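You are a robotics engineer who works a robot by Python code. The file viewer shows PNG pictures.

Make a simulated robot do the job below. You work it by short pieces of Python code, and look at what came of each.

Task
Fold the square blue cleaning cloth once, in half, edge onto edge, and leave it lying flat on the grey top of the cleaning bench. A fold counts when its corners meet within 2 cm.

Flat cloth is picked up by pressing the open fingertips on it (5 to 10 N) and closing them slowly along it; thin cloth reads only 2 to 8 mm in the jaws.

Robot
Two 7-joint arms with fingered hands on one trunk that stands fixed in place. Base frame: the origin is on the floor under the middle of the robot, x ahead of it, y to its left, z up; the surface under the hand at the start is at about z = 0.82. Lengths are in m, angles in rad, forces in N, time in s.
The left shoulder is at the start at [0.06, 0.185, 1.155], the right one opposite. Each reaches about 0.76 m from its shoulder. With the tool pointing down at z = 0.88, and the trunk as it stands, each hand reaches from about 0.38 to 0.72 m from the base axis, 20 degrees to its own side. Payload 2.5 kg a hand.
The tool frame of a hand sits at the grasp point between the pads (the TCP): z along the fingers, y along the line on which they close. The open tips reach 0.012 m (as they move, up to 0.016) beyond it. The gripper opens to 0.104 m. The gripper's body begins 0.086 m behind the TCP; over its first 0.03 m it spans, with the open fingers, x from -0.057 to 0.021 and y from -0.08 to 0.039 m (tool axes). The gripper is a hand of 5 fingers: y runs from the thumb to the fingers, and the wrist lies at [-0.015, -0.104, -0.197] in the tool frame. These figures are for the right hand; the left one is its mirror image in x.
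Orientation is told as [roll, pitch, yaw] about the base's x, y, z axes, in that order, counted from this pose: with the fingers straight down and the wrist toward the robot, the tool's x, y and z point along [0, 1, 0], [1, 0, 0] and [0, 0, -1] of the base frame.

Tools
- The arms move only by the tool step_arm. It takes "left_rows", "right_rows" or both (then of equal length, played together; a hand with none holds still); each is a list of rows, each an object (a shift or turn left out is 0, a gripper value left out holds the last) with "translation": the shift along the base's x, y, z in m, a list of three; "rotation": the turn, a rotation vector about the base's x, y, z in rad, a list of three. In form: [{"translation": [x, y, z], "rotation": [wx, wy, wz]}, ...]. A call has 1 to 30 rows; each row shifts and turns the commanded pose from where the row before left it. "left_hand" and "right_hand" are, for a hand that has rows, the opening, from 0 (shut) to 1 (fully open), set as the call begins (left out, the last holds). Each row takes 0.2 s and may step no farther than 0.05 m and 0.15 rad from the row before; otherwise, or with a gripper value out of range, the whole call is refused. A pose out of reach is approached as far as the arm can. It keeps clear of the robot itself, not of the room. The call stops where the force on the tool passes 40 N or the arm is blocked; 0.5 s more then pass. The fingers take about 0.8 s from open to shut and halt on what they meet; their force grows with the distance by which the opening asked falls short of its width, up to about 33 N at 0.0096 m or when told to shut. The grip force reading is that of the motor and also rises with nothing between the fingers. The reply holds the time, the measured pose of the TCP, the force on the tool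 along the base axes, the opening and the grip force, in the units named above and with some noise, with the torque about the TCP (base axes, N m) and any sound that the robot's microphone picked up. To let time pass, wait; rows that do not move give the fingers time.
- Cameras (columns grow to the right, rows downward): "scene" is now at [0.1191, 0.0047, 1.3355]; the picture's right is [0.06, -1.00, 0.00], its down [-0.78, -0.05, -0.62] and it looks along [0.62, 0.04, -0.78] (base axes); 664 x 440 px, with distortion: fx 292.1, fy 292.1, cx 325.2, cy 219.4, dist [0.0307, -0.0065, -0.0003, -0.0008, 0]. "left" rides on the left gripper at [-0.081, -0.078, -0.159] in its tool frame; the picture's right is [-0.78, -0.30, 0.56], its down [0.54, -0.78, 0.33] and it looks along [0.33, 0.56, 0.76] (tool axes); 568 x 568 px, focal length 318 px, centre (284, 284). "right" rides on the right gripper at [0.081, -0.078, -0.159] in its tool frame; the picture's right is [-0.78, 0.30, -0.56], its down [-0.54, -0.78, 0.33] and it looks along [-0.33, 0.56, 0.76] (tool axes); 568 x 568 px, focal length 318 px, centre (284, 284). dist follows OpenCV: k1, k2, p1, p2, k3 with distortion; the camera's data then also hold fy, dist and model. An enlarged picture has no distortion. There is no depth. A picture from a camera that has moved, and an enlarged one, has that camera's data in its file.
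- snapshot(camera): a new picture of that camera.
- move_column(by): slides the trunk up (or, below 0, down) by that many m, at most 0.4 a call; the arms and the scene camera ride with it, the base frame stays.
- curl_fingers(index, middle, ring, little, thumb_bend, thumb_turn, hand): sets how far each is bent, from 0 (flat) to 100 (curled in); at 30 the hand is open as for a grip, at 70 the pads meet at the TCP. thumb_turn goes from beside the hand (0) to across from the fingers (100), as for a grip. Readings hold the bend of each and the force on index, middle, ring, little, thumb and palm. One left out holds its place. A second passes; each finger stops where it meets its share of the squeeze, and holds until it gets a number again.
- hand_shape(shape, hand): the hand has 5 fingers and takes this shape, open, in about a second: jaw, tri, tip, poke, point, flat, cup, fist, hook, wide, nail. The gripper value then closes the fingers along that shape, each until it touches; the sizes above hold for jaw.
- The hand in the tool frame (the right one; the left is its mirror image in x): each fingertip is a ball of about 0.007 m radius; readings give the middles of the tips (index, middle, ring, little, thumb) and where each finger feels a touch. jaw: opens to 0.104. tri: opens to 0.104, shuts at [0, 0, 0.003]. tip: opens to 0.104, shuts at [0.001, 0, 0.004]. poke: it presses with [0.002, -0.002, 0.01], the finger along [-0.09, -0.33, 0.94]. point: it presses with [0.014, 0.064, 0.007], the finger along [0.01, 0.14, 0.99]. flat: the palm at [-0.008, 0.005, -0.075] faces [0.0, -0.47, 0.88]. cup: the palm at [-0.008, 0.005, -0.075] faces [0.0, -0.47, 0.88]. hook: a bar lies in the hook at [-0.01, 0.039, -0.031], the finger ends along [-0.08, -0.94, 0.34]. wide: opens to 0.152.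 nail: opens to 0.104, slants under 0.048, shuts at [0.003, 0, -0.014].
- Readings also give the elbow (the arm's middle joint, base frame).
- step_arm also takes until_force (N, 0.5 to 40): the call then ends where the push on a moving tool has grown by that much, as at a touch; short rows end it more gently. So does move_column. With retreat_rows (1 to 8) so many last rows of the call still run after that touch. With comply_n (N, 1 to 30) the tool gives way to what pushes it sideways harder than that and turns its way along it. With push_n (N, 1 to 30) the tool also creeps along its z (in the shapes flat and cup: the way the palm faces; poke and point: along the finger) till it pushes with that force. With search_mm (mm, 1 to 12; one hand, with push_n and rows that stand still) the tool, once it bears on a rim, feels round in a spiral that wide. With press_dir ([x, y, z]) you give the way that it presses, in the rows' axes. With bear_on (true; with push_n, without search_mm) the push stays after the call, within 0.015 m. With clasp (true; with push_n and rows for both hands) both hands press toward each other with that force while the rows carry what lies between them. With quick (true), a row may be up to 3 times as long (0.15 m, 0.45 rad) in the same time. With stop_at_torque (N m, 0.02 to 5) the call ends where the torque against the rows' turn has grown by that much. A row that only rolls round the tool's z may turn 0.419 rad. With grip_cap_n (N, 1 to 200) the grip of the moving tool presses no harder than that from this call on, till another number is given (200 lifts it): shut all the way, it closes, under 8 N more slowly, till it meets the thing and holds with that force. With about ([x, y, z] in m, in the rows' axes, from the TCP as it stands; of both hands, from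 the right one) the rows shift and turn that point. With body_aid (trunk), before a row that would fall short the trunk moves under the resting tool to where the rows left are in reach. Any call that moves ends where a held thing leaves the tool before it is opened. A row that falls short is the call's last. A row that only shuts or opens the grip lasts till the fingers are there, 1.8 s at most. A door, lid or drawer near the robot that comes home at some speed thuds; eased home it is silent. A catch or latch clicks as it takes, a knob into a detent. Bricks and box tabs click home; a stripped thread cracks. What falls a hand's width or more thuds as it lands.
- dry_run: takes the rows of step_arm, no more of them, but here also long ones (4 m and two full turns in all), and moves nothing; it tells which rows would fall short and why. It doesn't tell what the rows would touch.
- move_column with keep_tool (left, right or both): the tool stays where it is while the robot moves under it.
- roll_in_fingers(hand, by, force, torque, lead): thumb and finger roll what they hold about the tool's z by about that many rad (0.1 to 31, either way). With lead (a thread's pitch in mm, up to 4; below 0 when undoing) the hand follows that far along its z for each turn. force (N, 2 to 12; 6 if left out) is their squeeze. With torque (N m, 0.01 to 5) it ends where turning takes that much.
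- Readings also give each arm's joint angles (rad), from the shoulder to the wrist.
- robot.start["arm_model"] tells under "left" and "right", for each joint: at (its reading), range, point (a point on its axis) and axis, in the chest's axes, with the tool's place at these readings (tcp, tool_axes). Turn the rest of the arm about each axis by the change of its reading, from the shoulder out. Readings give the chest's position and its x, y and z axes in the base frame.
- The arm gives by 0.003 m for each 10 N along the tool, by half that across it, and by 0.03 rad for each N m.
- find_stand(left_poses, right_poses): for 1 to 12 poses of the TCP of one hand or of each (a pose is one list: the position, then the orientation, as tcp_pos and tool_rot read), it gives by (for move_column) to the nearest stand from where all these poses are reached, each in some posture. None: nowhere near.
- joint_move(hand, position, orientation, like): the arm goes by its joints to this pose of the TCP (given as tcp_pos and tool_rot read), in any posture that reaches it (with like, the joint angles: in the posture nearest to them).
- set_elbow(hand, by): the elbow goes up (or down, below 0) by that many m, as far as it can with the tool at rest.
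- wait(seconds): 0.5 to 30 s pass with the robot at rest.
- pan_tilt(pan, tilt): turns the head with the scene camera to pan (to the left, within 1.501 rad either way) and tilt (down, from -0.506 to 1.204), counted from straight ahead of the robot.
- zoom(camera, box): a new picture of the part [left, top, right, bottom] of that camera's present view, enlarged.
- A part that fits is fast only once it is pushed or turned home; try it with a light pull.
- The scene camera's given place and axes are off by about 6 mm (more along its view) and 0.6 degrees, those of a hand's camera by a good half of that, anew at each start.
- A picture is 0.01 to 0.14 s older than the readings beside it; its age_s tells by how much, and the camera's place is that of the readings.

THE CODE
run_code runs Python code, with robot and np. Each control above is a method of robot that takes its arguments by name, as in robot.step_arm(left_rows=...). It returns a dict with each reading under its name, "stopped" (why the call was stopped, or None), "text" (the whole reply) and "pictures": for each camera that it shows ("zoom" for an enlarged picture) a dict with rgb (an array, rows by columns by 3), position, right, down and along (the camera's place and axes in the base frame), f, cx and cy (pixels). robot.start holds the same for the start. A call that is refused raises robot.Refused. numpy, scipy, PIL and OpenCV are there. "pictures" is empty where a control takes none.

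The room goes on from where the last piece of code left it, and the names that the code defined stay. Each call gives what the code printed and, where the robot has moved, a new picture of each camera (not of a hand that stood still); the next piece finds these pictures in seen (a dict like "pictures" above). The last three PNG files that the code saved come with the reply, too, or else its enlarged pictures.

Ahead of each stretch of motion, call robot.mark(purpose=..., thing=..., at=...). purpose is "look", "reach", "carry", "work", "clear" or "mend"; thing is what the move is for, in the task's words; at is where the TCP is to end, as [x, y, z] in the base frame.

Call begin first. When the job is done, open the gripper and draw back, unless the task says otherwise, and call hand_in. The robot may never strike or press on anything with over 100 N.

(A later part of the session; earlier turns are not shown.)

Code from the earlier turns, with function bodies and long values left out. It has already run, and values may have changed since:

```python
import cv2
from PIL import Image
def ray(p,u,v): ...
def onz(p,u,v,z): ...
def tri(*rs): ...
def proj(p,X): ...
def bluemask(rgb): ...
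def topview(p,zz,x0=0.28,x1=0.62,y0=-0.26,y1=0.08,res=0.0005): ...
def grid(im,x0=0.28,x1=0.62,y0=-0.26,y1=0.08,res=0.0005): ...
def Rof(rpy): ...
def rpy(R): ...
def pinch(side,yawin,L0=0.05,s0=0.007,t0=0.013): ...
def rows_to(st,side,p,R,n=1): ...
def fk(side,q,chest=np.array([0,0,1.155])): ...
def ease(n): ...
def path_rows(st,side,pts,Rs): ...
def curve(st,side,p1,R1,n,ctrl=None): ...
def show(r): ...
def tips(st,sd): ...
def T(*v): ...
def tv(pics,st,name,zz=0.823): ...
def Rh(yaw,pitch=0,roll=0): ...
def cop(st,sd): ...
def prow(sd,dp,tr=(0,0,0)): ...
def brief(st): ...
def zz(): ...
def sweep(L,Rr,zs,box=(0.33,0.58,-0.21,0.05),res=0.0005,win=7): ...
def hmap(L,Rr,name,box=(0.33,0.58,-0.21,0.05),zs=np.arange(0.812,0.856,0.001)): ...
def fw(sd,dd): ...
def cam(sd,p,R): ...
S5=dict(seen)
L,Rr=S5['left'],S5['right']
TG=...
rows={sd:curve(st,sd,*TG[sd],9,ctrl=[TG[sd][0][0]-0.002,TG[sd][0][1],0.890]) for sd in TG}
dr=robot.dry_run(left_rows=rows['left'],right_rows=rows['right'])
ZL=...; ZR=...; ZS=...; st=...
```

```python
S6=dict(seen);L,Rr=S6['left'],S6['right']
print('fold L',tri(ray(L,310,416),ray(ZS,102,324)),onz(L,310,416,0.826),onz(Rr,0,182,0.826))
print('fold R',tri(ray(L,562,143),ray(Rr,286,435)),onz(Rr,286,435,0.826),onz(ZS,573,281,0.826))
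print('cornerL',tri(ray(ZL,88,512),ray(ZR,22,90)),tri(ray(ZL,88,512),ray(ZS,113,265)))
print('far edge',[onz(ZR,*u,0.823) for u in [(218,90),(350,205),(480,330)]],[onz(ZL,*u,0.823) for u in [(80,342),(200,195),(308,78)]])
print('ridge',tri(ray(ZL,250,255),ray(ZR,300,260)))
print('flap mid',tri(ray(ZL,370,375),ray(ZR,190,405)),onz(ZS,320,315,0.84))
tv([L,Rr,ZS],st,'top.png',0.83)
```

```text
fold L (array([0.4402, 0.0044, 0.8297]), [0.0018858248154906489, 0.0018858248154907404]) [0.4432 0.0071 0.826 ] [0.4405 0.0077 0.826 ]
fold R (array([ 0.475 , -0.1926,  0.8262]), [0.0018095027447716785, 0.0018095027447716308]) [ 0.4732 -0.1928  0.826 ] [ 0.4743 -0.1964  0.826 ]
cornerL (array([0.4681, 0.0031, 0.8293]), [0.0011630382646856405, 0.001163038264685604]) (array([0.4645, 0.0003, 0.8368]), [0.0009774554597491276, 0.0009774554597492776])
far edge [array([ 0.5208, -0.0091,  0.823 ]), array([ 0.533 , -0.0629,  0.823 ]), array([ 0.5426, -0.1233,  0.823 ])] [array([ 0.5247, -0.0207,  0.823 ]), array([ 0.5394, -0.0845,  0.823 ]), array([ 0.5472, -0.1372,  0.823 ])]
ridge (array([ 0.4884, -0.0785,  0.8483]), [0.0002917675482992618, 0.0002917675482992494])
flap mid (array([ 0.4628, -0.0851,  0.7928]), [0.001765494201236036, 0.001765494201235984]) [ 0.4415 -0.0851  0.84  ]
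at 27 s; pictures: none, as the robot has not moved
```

View /workdir/runs/start0/top.png

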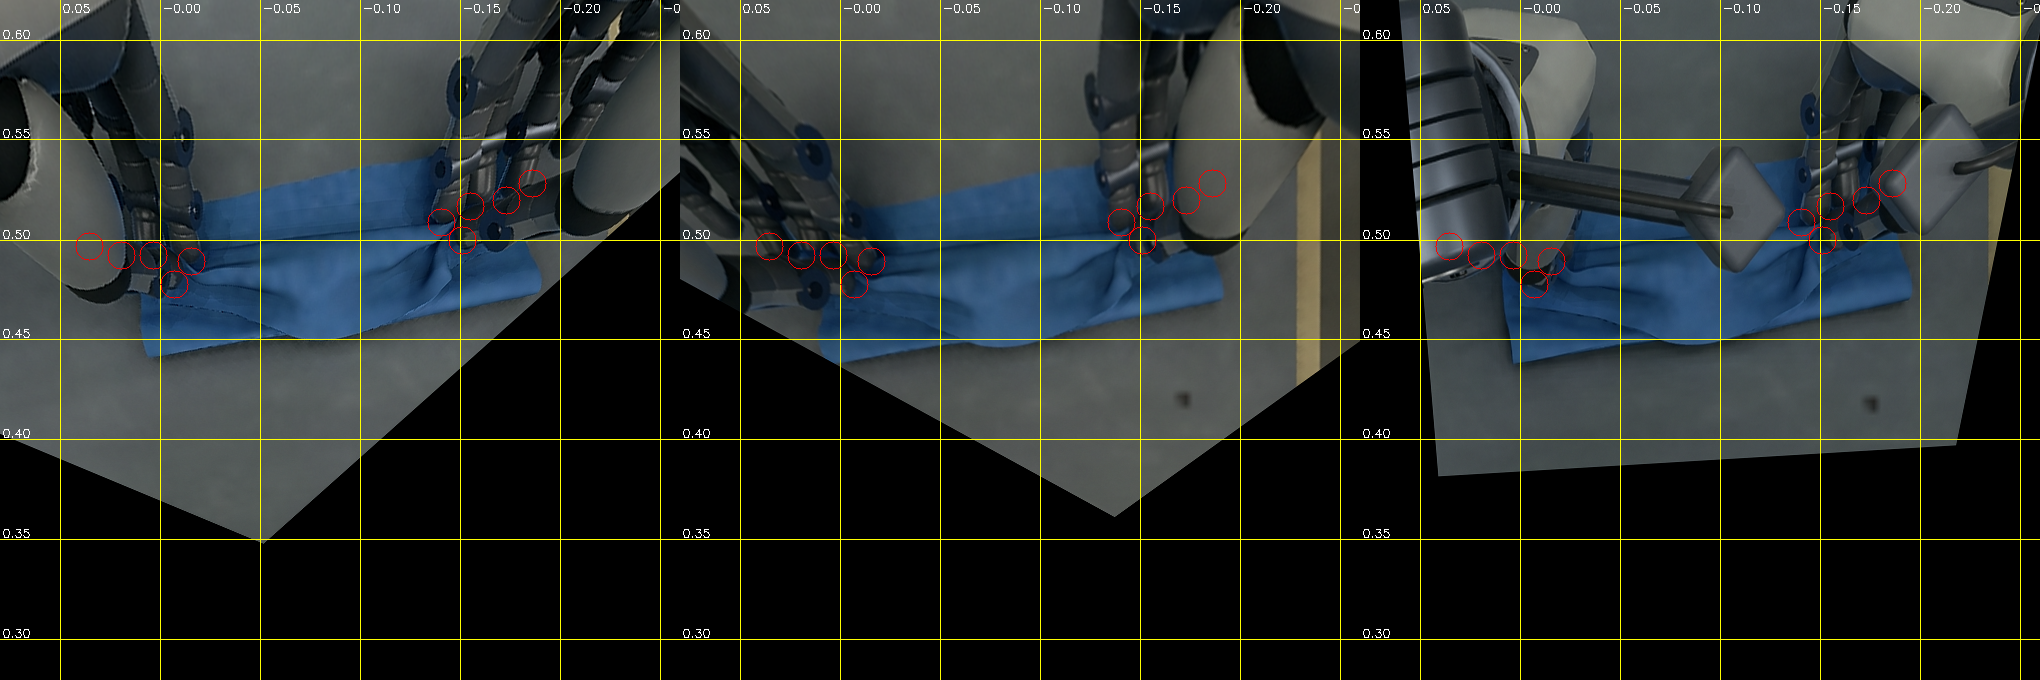

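```python
ang=np.radians(9);exv=np.array([np.cos(ang),np.sin(ang),0]);eyv=np.array([-exv[1],exv[0],0])
rows={}
for sd in ('left','right'):
    p=np.array(st[sd+'_tcp_pos']);q=p-0.028*exv;q[2]=0.843
    rows[sd]=curve(st,sd,q,Rof(st[sd+'_tool_rot']),6,ctrl=(p+q)/2+[-0.004,0,0.018])
robot.mark(purpose='work',thing='bring the fold of the blue cleaning cloth to its middle',at=[float(v) for v in q])
st=robot.step_arm(left_rows=rows['left'],right_rows=rows['right'])
brief(st)
def look(st,zq=0.83,bl=[250,130,568,448],br=[0,130,318,448],bs=[315,185,450,275]):
    global ZL,ZR,ZS
    ZL=robot.zoom(camera='left',box=bl)['pictures']['zoom']
    ZR=robot.zoom(camera='right',box=br)['pictures']['zoom']
    ZS=robot.zoom(camera='scene',box=bs)['pictures']['zoom']
    box=(0.38,0.60,-0.23,0.06);ims=[]
    for p in (ZL,ZR,ZS):
        im=grid(topview(p,zq,*box),*box)
        for sd in ('left','right'):
            t=tips(st,sd)[4];cv2.circle(im,(int((box[3]-t[1])/0.0005),int((box[1]-t[0])/0.0005)),14,(255,0,0),1)
        ims.append(im)
    Image.fromarray(np.hstack(ims)).save('top.png')
    Image.fromarray(np.hstack([ZL['rgb'],ZR['rgb']])).save('z.png')
    Image.fromarray(ZS['rgb']).save('zs.png')
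look(st)
```

```text
None 29.0
left w 0.0066 gf 10.2 F [0.6, -1.0, 0.5] cop 0.050 [0.452, -0.011, 0.8454] [-0.068, -0.06, -0.194] [68.0, 69.0, 70.0, 70.0, 74.0, 100.0] [0.0, 0.0, 0.1, 0.0, 0.1, 0.0] 
     [[-0.0071, 0.0097, 0.0039], [0.0119, 0.0092, 0.0026], [0.0273, 0.0064, -0.0005], [0.0431, 0.0082, -0.0128], [-0.0012, -0.0028, -0.0001]]
right w 0.0095 gf 9.4 F [-0.9, 0.4, 0.8] cop 0.035 [0.4756, -0.1563, 0.8431] [0.069, -0.06, 0.424] [70.0, 68.0, 70.0, 70.0, 67.0, 100.0] [0.0, 0.0, 0.1, 0.0, 0.0, 0.0] 
     [[0.0062, 0.0093, 0.003], [-0.0104, 0.0103, 0.0027], [-0.0277, 0.0061, -0.0005], [-0.0421, 0.0091, -0.0121], [0.0007, -0.0032, -0.0003]]
at 29 s; pictures: scene, right, left, top.png, z.png, zs.png
```

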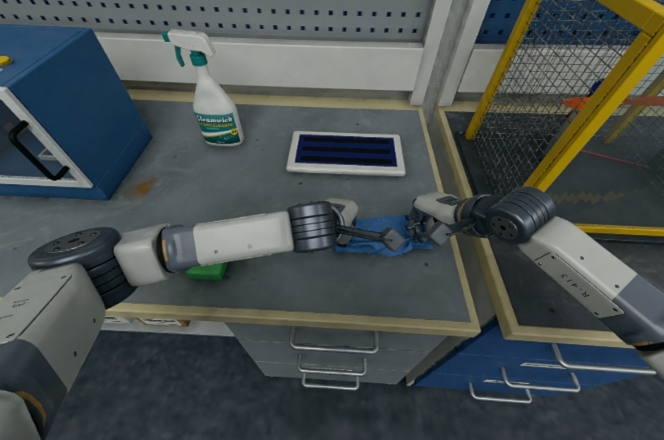

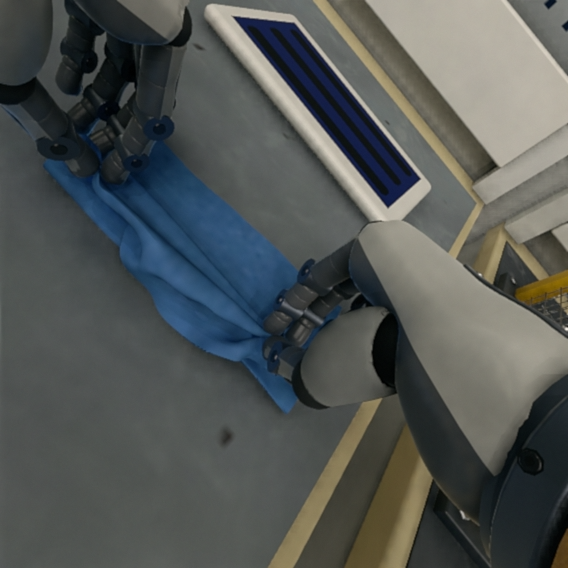

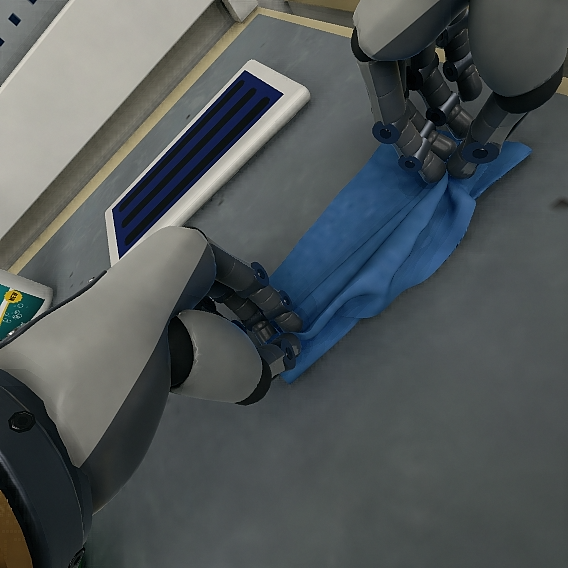

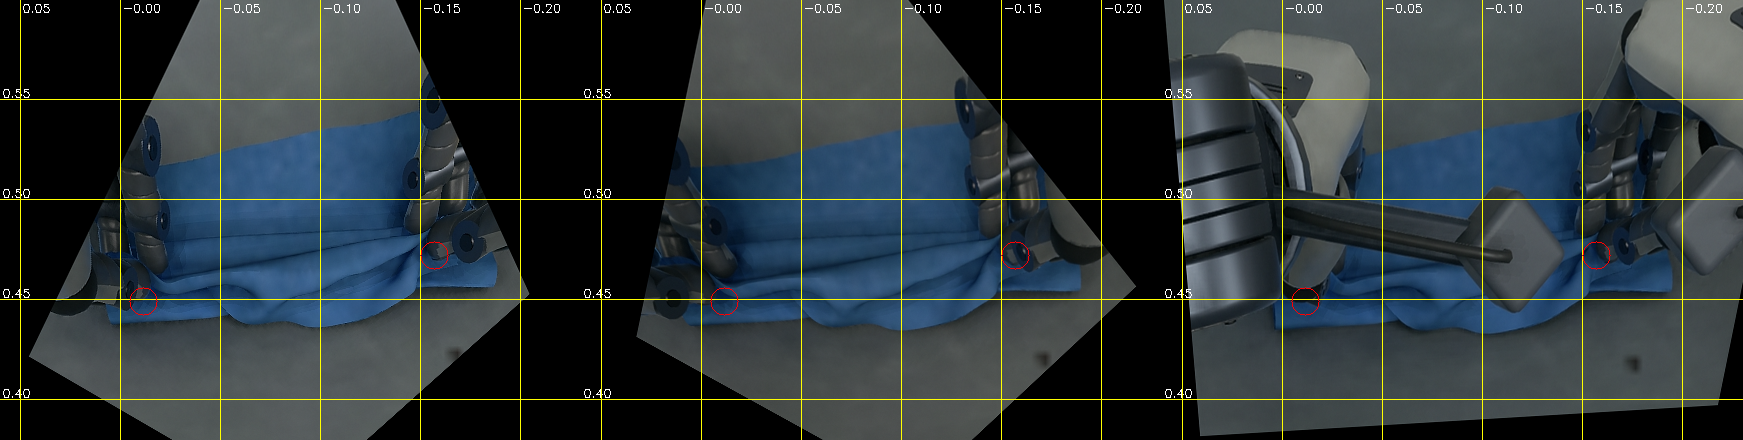

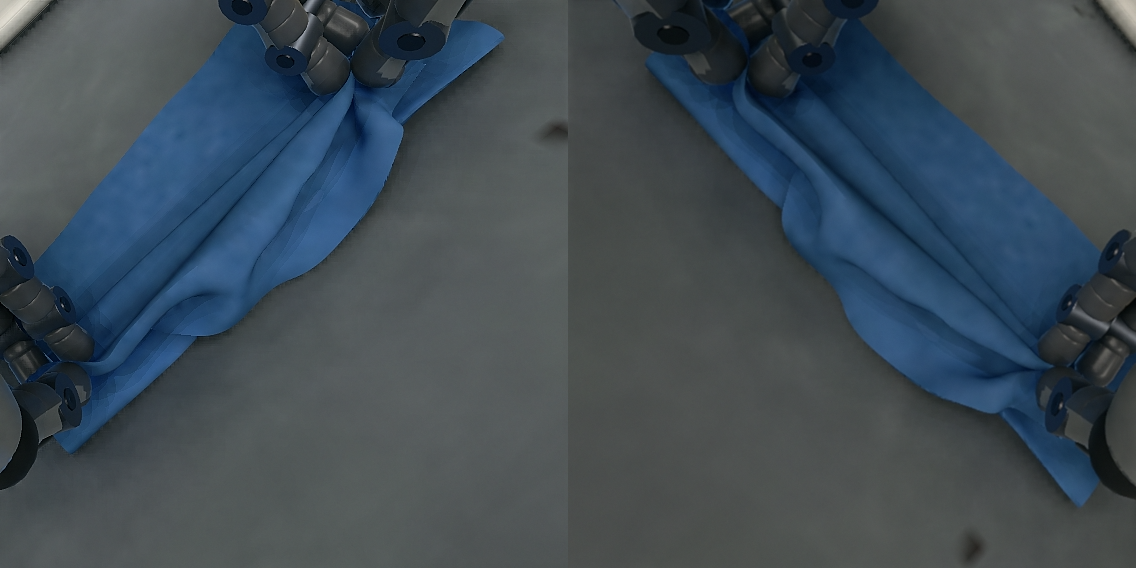

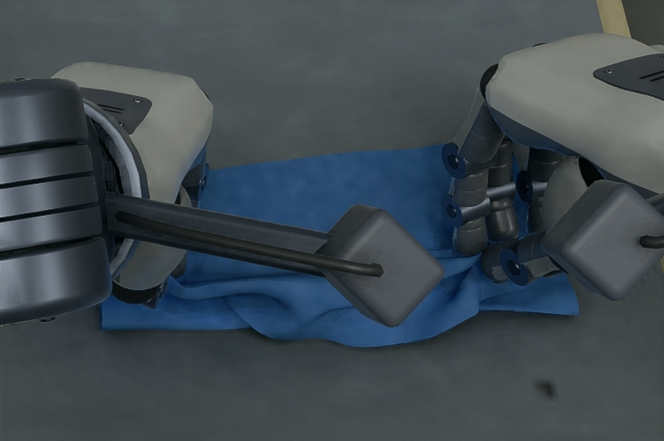

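```python
ang=np.radians(4);exv=np.array([np.cos(ang),np.sin(ang),0]);eyv=np.array([-exv[1],exv[0],0])
mid=np.array([0.440,-0.075,0.995])
TG=dict(left=(mid+0.0735*eyv,Rh(np.radians(4-17),0.0,np.radians(-5))),right=(mid-0.0735*eyv,Rh(np.radians(4+17),0.0,np.radians(5))))
print([cam(sd,*TG[sd]) for sd in TG])
rows={sd:curve(st,sd,*TG[sd],11,ctrl=[st[sd+'_tcp_pos'][0],st[sd+'_tcp_pos'][1],0.93]) for sd in TG}
ext={sd:rows[sd]+[T(0.11*exv+[0,0,-0.11]),T(-0.04*exv+[0,0,-0.05])] for sd in TG}
dr=robot.dry_run(left_rows=ext['left'],right_rows=ext['right']);print(dr['text'])
if 'every row is in reach' in dr['text']:
    robot.mark(purpose='mend',thing='lift the blue cleaning cloth to shake out the pleats and lay it anew',at=[float(v) for v in TG['right'][0]])
    st=robot.step_arm(left_rows=rows['left'],right_rows=rows['right']);brief(st)
    ZS=robot.zoom(camera='scene',box=[300,130,480,290])['pictures']['zoom']
    ZL=robot.zoom(camera='left',box=[220,130,568,478])['pictures']['zoom']
    ZR=robot.zoom(camera='right',box=[0,130,348,478])['pictures']['zoom']
```

```text
[array([ 0.3438, -0.0493,  1.1605]), array([ 0.3484, -0.1139,  1.1605])]
every row is in reach
left fingertips at the last pose, as now bent (base frame): [[0.514, -0.007, 0.831], [0.517, 0.011, 0.83], [0.518, 0.027, 0.832], [0.523, 0.043, 0.842], [0.504, 0.002, 0.834]]
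right fingertips at the last pose, as now bent (base frame): [[0.521, -0.134, 0.833], [0.528, -0.149, 0.831], [0.53, -0.166, 0.833], [0.539, -0.181, 0.843], [0.511, -0.143, 0.835]]
None 31.6
code16:4: RuntimeWarning: divide by zero encountered in scalar divide
  r=np.array([(rz*F[0]-t[1])/F[2],(t[0]+rz*F[1])/F[2]])
left w 0.0066 gf 10.4 F [0.7, -0.4, 0.0] cop -inf [0.4358, -0.0028, 0.9944] [-0.089, -0.003, -0.224] [68.0, 70.0, 70.0, 70.0, 74.0, 100.0] [0.1, 0.0, 0.0, 0.0, 0.1, 0.0] 
     [[-0.0071, 0.0097, 0.0039], [0.0119, 0.0092, 0.0026], [0.0273, 0.0064, -0.0005], [0.0431, 0.0082, -0.0128], [-0.0012, -0.0028, -0.0001]]
right w 0.0095 gf 9.7 F [0.0, -0.1, -0.2] cop -0.084 [0.4441, -0.148, 0.9966] [0.092, 0.005, 0.362] [70.0, 68.0, 70.0, 70.0, 67.0, 100.0] [0.0, 0.0, 0.0, 0.0, 0.0, 0.1] 
     [[0.0062, 0.0093, 0.003], [-0.0104, 0.0103, 0.0027], [-0.0277, 0.0061, -0.0005], [-0.0421, 0.0091, -0.0121], [0.0007, -0.0032, -0.0003]]
at 32 s; pictures: scene, right, left, 100_zoom.png, 101_zoom.png, 102_zoom.png
```

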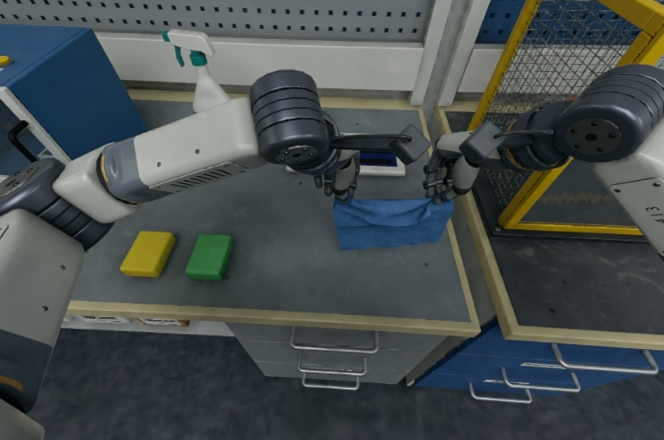

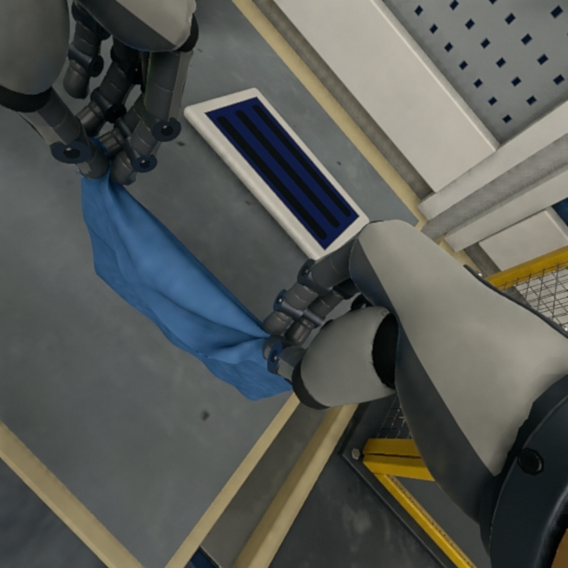

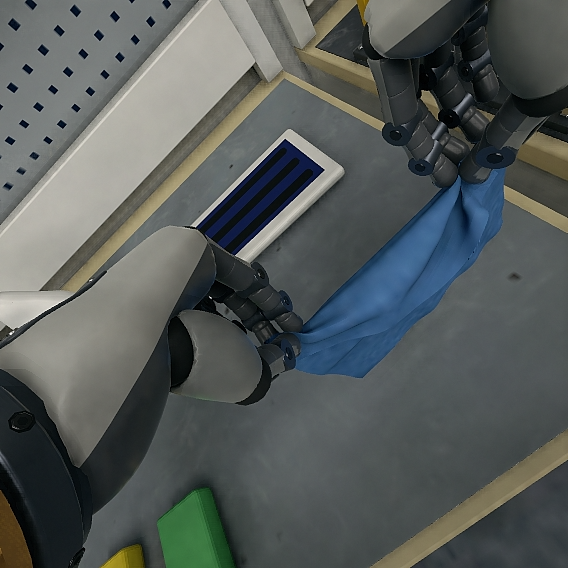

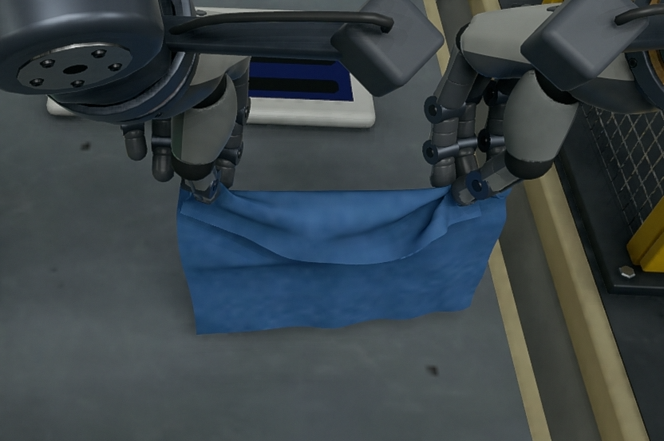

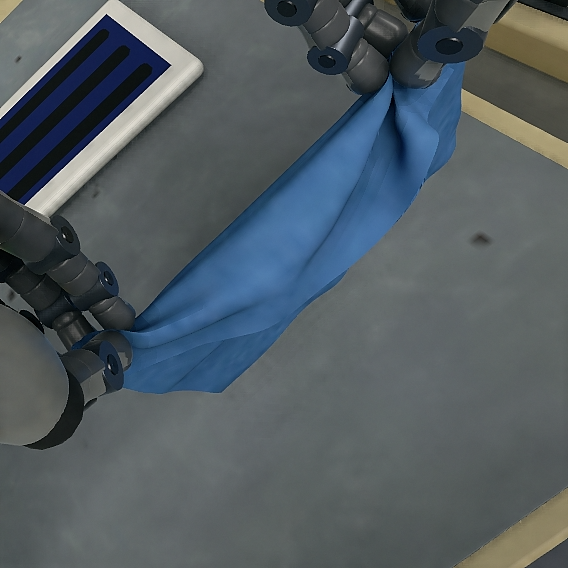

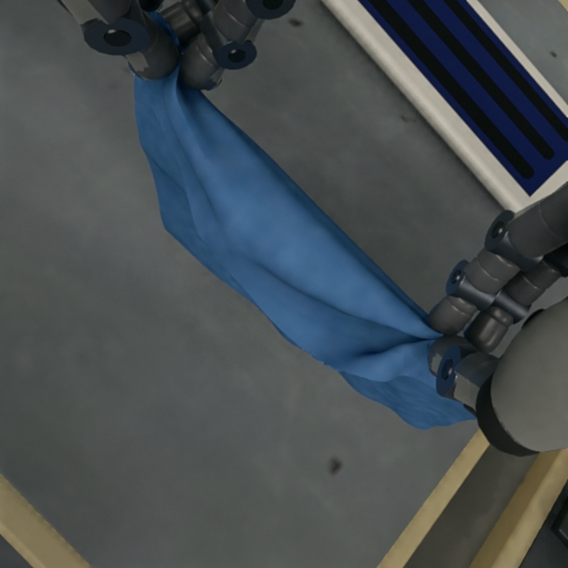

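```python
print('BL',tri(ray(ZL,222,393),ray(ZR,165,228)),tri(ray(ZL,222,393),ray(ZR,165,228),ray(ZS,197,334)))
print('BR',tri(ray(ZR,420,429),ray(ZS,470,309)),tri(ray(ZL,452,158),ray(ZR,420,429)),tri(ray(ZL,452,158),ray(ZR,420,429),ray(ZS,470,309)))
def onplane(p,u,v,p0,n):
    o,d=ray(p,u,v);return o+d*((np.array(p0)-o)@n)/(d@n)
for nm,uv in dict(BL=(197,334),BR=(470,309),flapmid=(340,264),cl=(181,213),cr=(481,213),ridge=(340,191),crease=(190,268),tr=(508,188),tl=(182,185)).items():
    print(nm,onplane(ZS,*uv,mid,exv),onplane(ZS,*uv,mid-0.015*exv,exv))
```

```text
BL (array([ 0.439 , -0.0061,  0.856 ]), [0.0018288531943212727, 0.001828853194321427]) (array([ 0.4431, -0.0031,  0.8334]), [0.004871008458711225, 0.00414968253798442, 0.0071221630078554575])
BR (array([ 0.4727, -0.2038,  0.8343]), [0.006480197013484961, 0.006480197013484887]) (array([ 0.4683, -0.1948,  0.8457]), [0.0027666171210192166, 0.0027666171210191017]) (array([ 0.4724, -0.203 ,  0.8327]), [0.00294671722526024, 0.006020075282346084, 0.007223299126307555])
BL [ 0.4353 -0.0073  0.8351] [ 0.4202 -0.0067  0.8589]
BR [ 0.4485 -0.1965  0.8647] [ 0.4328 -0.1869  0.887 ]
flapmid [ 0.4415 -0.0961  0.9179] [ 0.4261 -0.0913  0.9377]
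cl [0.4342 0.0078 0.9695] [0.4192 0.0076 0.9869]
cr [ 0.4468 -0.1717  0.9674] [ 0.4311 -0.1633  0.9849]
ridge [ 0.4406 -0.0836  0.9879] [ 0.4253 -0.0794  1.0044]
crease [0.4347 0.0006 0.9149] [0.4197 0.0008 0.9349]
tr [ 0.4474 -0.1803  0.9894] [ 0.4317 -0.1715  1.0058]
tl [0.4342 0.0078 0.994 ] [0.4192 0.0077 1.0102]
at 32 s; pictures: none, as the robot has not moved
```

```python
def axes(deg):
    a_=np.radians(deg);return np.array([np.cos(a_),np.sin(a_),0]),np.array([-np.sin(a_),np.cos(a_),0])
exv,eyv=axes(6)
mid2=np.array([0.574,-0.061,0.885]);ctl=np.array([0.515,-0.067,0.955])
TG=dict(left=(mid2+0.073*eyv,Rh(np.radians(6-18),0.0,np.radians(-5))),right=(mid2-0.073*eyv,Rh(np.radians(6+16),0.0,np.radians(5))))
print([cam(sd,*TG[sd]) for sd in TG])
rows={sd:curve(st,sd,*TG[sd],14,ctrl=ctl+(0.073 if sd=='left' else -0.073)*axes(5)[1]) for sd in TG}
dr=robot.dry_run(left_rows=rows['left'],right_rows=rows['right']);print(dr['text'])
if 'every row is in reach' in dr['text']:
    robot.mark(purpose='work',thing='fold the blue cleaning cloth: lay its lower half flat',at=[float(v) for v in TG['right'][0]])
    st=robot.step_arm(left_rows=rows['left'],right_rows=rows['right']);brief(st)
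    look(st,0.823,bl=[220,170,568,518],br=[0,170,348,518],bs=[310,170,460,270])
```

```text
[array([ 0.4762, -0.0376,  1.0505]), array([ 0.4843, -0.1009,  1.0505])]
every row is in reach
left fingertips at the last pose, as now bent (base frame): [[0.575, 0.003, 0.881], [0.578, 0.02, 0.881], [0.578, 0.037, 0.882], [0.584, 0.053, 0.893], [0.564, 0.011, 0.885]]
right fingertips at the last pose, as now bent (base frame): [[0.589, -0.124, 0.881], [0.596, -0.139, 0.88], [0.598, -0.156, 0.881], [0.607, -0.171, 0.892], [0.579, -0.134, 0.884]]
None 36.3
left w 0.0066 gf 10.0 F [0.3, -0.3, -0.1] cop 0.366 [0.5662, 0.0107, 0.8854] [-0.087, 0.0, -0.216] [68.0, 70.0, 70.0, 70.0, 74.0, 100.0] [0.0, 0.1, 0.0, 0.0, 0.0, 0.1] 
     [[-0.0071, 0.0097, 0.0039], [0.0119, 0.0092, 0.0026], [0.0273, 0.0064, -0.0005], [0.0431, 0.0082, -0.0128], [-0.0012, -0.0028, -0.0001]]
right w 0.0095 gf 10.0 F [0.1, 0.8, -0.5] cop -0.025 [0.5832, -0.1319, 0.8837] [0.083, -0.002, 0.382] [70.0, 68.0, 70.0, 70.0, 67.0, 100.0] [0.1, 0.0, 0.1, 0.0, 0.1, 0.1] 
     [[0.0062, 0.0093, 0.003], [-0.0104, 0.0103, 0.0027], [-0.0277, 0.0061, -0.0005], [-0.0421, 0.0091, -0.0121], [0.0005, -0.0044, -0.0003]]
at 36 s; pictures: scene, right, left, top.png, z.png, zs.png
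```

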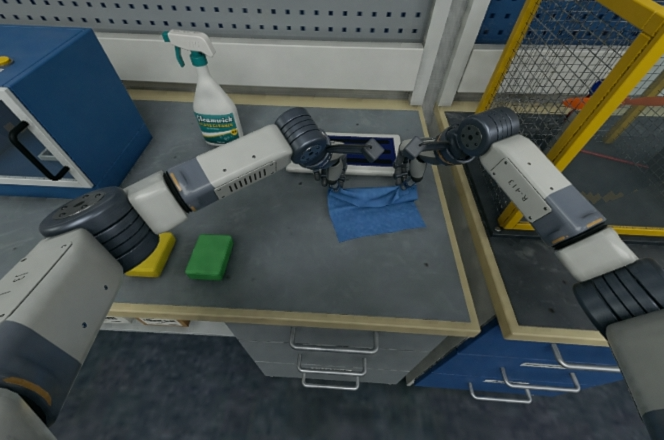

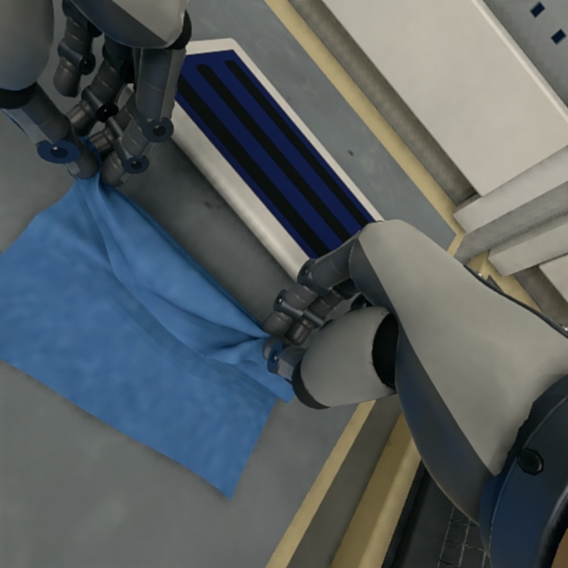

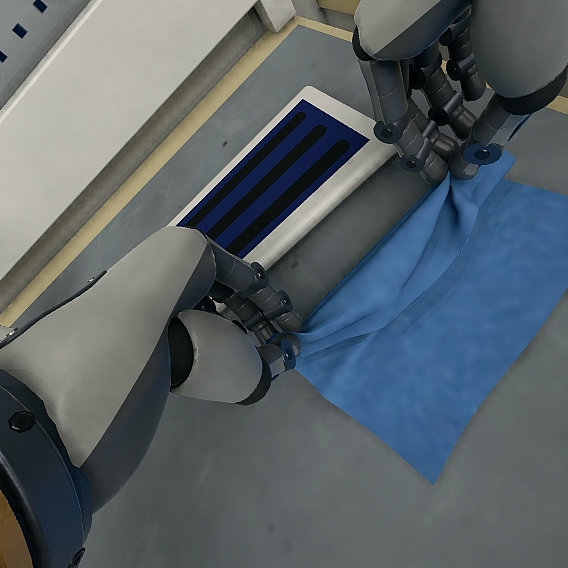

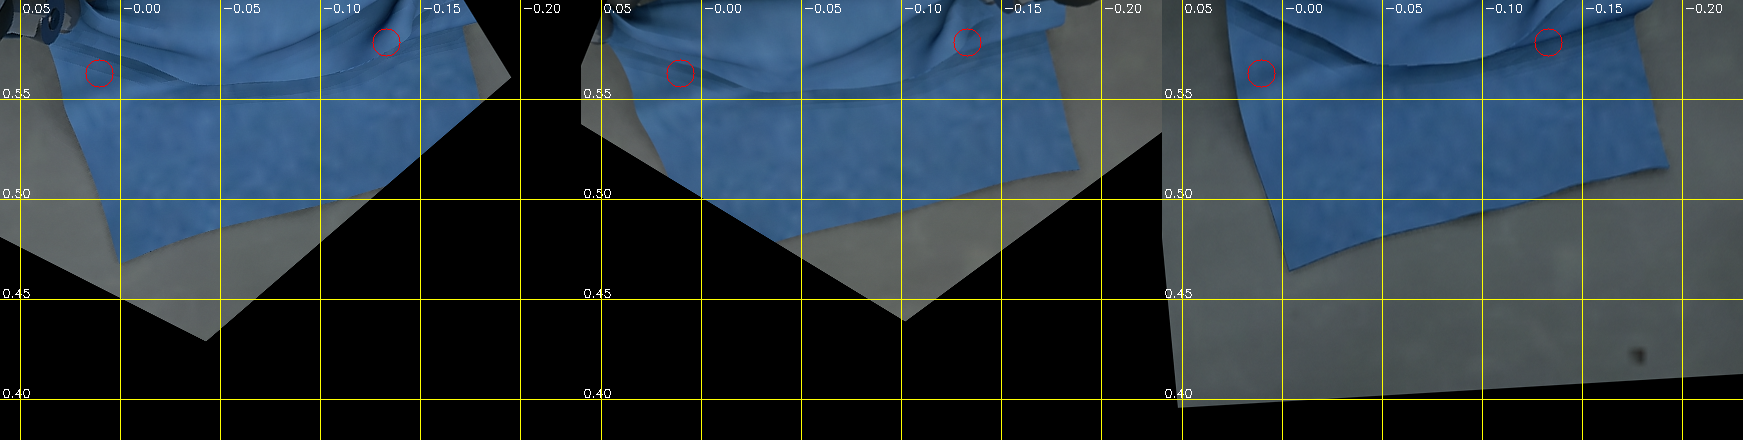

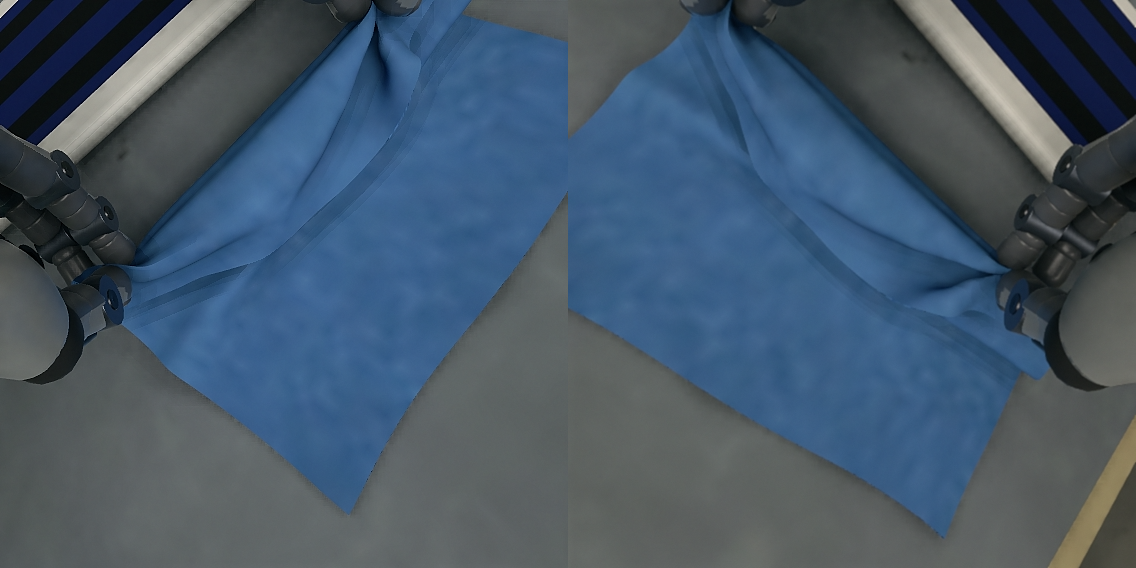

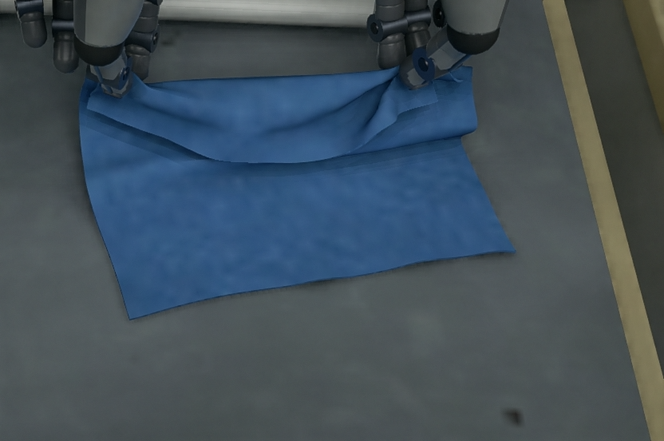

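```python
S7=dict(seen);L,Rr=S7['left'],S7['right']
print('BL',onz(ZL,349,515,0.823),onz(ZS,131,320,0.823),'BR',onz(ZR,376,538,0.823),onz(ZS,515,252,0.823))
print('right side',[onz(ZR,*u,0.823) for u in [(415,450),(451,378)]],onz(L,505,181,0.823))
print('bulge',tri(ray(ZR,475,378),ray(ZS,476,130)),tri(ray(ZR,475,378),ray(L,515,158)),tri(ray(L,515,158),ray(ZS,476,130)))
print('left side',[onz(ZL,*u,0.823) for u in [(300,470),(230,412),(168,370)]],tri(ray(ZL,168,370),ray(ZR,62,75)))
print('flap',tri(ray(ZL,262,262),ray(ZR,183,165)),tri(ray(ZL,262,262),ray(ZS,215,160)),tri(ray(ZR,183,165),ray(ZS,215,160)))
print('flap2',tri(ray(ZL,390,133),ray(ZR,335,305)),tri(ray(ZL,390,133),ray(ZS,352,152)),tri(ray(ZR,335,305),ray(ZS,352,152)))
a1=robot.zoom(camera='left',box=[400,120,568,288])['pictures']['zoom']
a2=robot.zoom(camera='scene',box=[385,170,445,220])['pictures']['zoom']
a3=robot.zoom(camera='right',box=[0,140,168,308])['pictures']['zoom']
```

```text
BL [0.4683 0.0005 0.823 ] [ 0.4646 -0.0039  0.823 ] BR [ 0.5156 -0.1889  0.823 ] [ 0.5166 -0.1929  0.823 ]
right side [array([ 0.5483, -0.1802,  0.823 ]), array([ 0.5818, -0.1731,  0.823 ])] [ 0.5845 -0.1702  0.823 ]
bulge (array([ 0.5843, -0.1783,  0.8373]), [0.0010681431511138594, 0.0010681431511137965]) (array([ 0.5826, -0.1755,  0.8419]), [0.0006399716059812156, 0.0006399716059813789]) (array([ 0.5873, -0.1805,  0.8344]), [1.666848272389603e-05, 1.6668482723970382e-05])
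left side [array([0.4873, 0.0055, 0.823 ]), array([0.5174, 0.0153, 0.823 ]), array([0.5463, 0.0282, 0.823 ])] (array([0.5405, 0.0239, 0.8368]), [0.0014259779280851649, 0.0014259779280852577])
flap (array([ 0.5452, -0.0349,  0.8548]), [0.00043310106942243706, 0.00043310106942240925]) (array([ 0.5471, -0.0387,  0.8484]), [0.003959061022444764, 0.003959061022444737]) (array([ 0.5415, -0.0391,  0.8573]), [0.0036952202399155947, 0.0036952202399155223])
flap2 (array([ 0.564 , -0.1112,  0.8251]), [0.0009316985327896786, 0.0009316985327894409]) (array([ 0.5591, -0.1091,  0.8424]), [0.0034803164138441384, 0.0034803164138441835]) (array([ 0.5541, -0.1104,  0.8501]), [0.0003937387392978977, 0.000393738739297983])
at 36 s; pictures: 110_zoom.png, 111_zoom.png, 112_zoom.png
```

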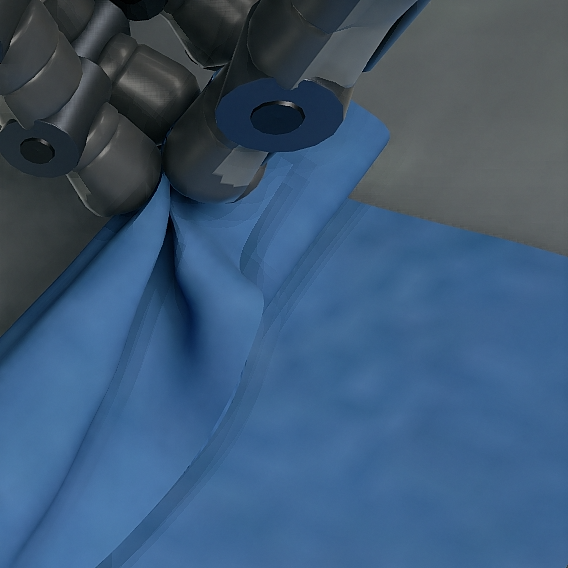

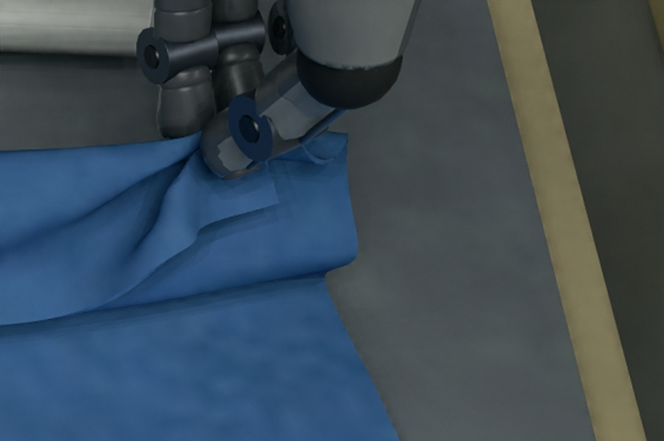

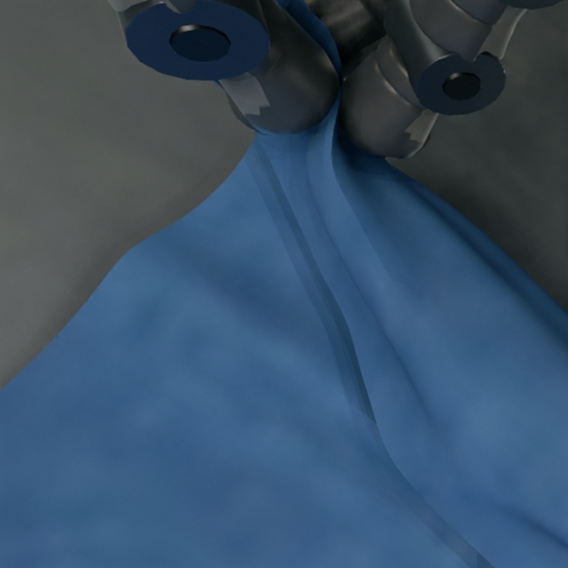

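```python
exv,eyv=axes(15);O=np.array([0.467,-0.001,0.0])
def W(u,v,h): return O+u*exv-v*eyv+np.array([0,0,0.825+h])
TG=dict(left=(W(0.116,0.024,0.042),Rh(np.radians(15-22),0.0,np.radians(-5))),right=(W(0.119,0.169,0.042),Rh(np.radians(15+11),0.0,np.radians(5))))
print([TG[sd][0] for sd in TG],[cam(sd,*TG[sd]) for sd in TG])
rows={sd:curve(st,sd,*TG[sd],7,ctrl=np.r_[0.3*np.array(st[sd+'_tcp_pos'][:2])+0.7*TG[sd][0][:2],0.884]) for sd in TG}
dr=robot.dry_run(left_rows=rows['left'],right_rows=rows['right']);print(dr['text'])
def look(st,zq=0.825,bl=[220,170,568,518],br=[0,170,348,518],bs=[310,170,460,270]):
    global ZL,ZR,ZS,FL_,FR_
    ZL=robot.zoom(camera='left',box=bl)['pictures']['zoom']
    ZR=robot.zoom(camera='right',box=br)['pictures']['zoom']
    ZS=robot.zoom(camera='scene',box=bs)['pictures']['zoom']
    FL_=robot.snapshot(camera='left')['pictures']['left'];FR_=robot.snapshot(camera='right')['pictures']['right']
    box=(0.43,0.66,-0.23,0.07);ims=[]
    for p in (FL_,FR_,ZS):
        im=grid(topview(p,zq,*box),*box)
        for sd in ('left','right'):
            t=tips(st,sd)[4];cv2.circle(im,(int((box[3]-t[1])/0.0005),int((box[1]-t[0])/0.0005)),14,(255,0,0),1)
        ims.append(im)
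    Image.fromarray(np.hstack(ims)).save('top.png')
    Image.fromarray(np.hstack([ZL['rgb'],ZR['rgb']])).save('z.png')
    Image.fromarray(ZS['rgb']).save('zs.png')
if 'every row is in reach' in dr['text']:
    robot.mark(purpose='work',thing='fold the blue cleaning cloth: lay its lower half flat',at=[float(v) for v in TG['right'][0]])
    st=robot.step_arm(left_rows=rows['left'],right_rows=rows['right']);brief(st)
    look(st)
```

```text
[array([0.5853, 0.0058, 0.867 ]), array([ 0.6257, -0.1334,  0.867 ])] [array([ 0.4997, -0.051 ,  1.0325]), array([ 0.5263, -0.1076,  1.0325])]
right hand would fall short: row 4, 5, 6 (row 4: joint 7 at its end (1 is at the shoulder); short by 0.006 m and 0.017 rad; another posture of the arm reaches the last pose; with body_aid the robot looks for a place from which the rows are in reach)
left fingertips at the last pose, as now bent (base frame): [[0.595, -0.002, 0.863], [0.596, 0.016, 0.862], [0.595, 0.033, 0.864], [0.599, 0.049, 0.874], [0.583, 0.006, 0.866]]
right fingertips at the last pose, as now bent (base frame): [[0.63, -0.125, 0.865], [0.639, -0.14, 0.863], [0.642, -0.156, 0.865], [0.653, -0.17, 0.875], [0.62, -0.136, 0.867]]
at 36 s; pictures: scene
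```

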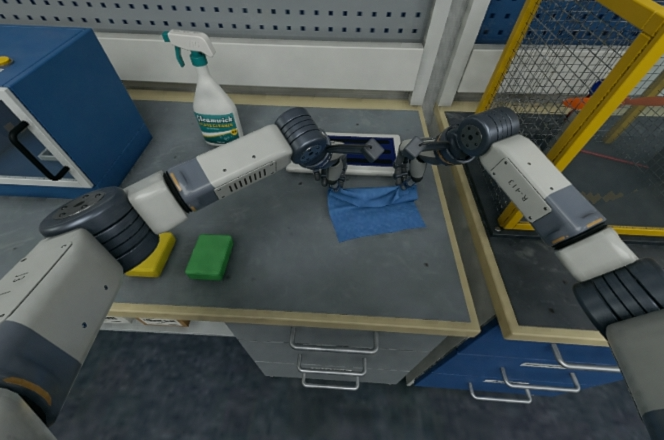

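```python
print(st['right_joint angles'])
ok=None
for yr,yl,pt in ((22,-11,0.0),(19,-13,0.0),(22,-11,-0.08),(19,-13,-0.08),(16,-15,-0.08)):
    TG=dict(left=(W(0.116,0.024,0.042),Rh(np.radians(yl),pt,np.radians(-5))),right=(W(0.119,0.169,0.042),Rh(np.radians(yr),pt,np.radians(5))))
    rows={sd:curve(st,sd,*TG[sd],7,ctrl=np.r_[0.3*np.array(st[sd+'_tcp_pos'][:2])+0.7*TG[sd][0][:2],0.884]) for sd in TG}
    ext={sd:rows[sd]+[T(-0.06*exv+[0,0,-0.01]),T(0,0,-0.024)] for sd in TG}
    dr=robot.dry_run(left_rows=ext['left'],right_rows=ext['right']);print(yr,yl,pt,np.linalg.norm(cam('left',*TG['left'])-cam('right',*TG['right'])),dr['text'].split('\n')[0])
    if 'every row is in reach' in dr['text']: ok=1;break
if ok:
    robot.mark(purpose='work',thing='fold the blue cleaning cloth: lay its lower half flat',at=[float(v) for v in TG['right'][0]])
    st=robot.step_arm(left_rows=rows['left'],right_rows=rows['right']);brief(st);print(st['right_joint angles'])
    look(st)
```

```text
[0.976, 0.539, -0.81, 1.314, -2.189, 1.148, -2.99]
22 -11 0.0 0.06452911582578419 right hand would fall short: row 5, 6, 7 (row 5: joint 7 at its end (1 is at the shoulder); short by 0.003 m and 0.0 rad; another posture of the arm reaches the last pose; with body_aid the robot looks for a place from which the rows are in reach)
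19 -13 0.0 0.06479811556643017 every row is in reach
None 37.9
left w 0.0066 gf 9.9 F [0.4, -0.1, 0.3] cop -0.105 [0.5862, 0.0065, 0.8666] [-0.089, 0.001, -0.225] [68.0, 70.0, 70.0, 70.0, 74.0, 100.0] [0.0, 0.1, 0.0, 0.0, 0.1, 0.0] 
     [[-0.0071, 0.0097, 0.0039], [0.0119, 0.0092, 0.0026], [0.0273, 0.0064, -0.0005], [0.0431, 0.0082, -0.0128], [-0.0012, -0.0028, -0.0001]]
right w 0.0095 gf 10.1 F [0.3, 0.7, 0.0] cop -inf [0.6238, -0.1374, 0.8676] [0.088, 0.004, 0.334] [70.0, 68.0, 70.0, 70.0, 67.0, 100.0] [0.0, 0.1, 0.1, 0.0, 0.1, 0.0] 
     [[0.0062, 0.0093, 0.003], [-0.0104, 0.0103, 0.0027], [-0.0277, 0.0061, -0.0005], [-0.0421, 0.0091, -0.0121], [0.0005, -0.0044, -0.0003]]
[1.203, 0.482, -1.166, 0.99, -1.958, 0.929, -3.007]
at 38 s; pictures: scene, right, left, top.png, z.png, zs.png
```

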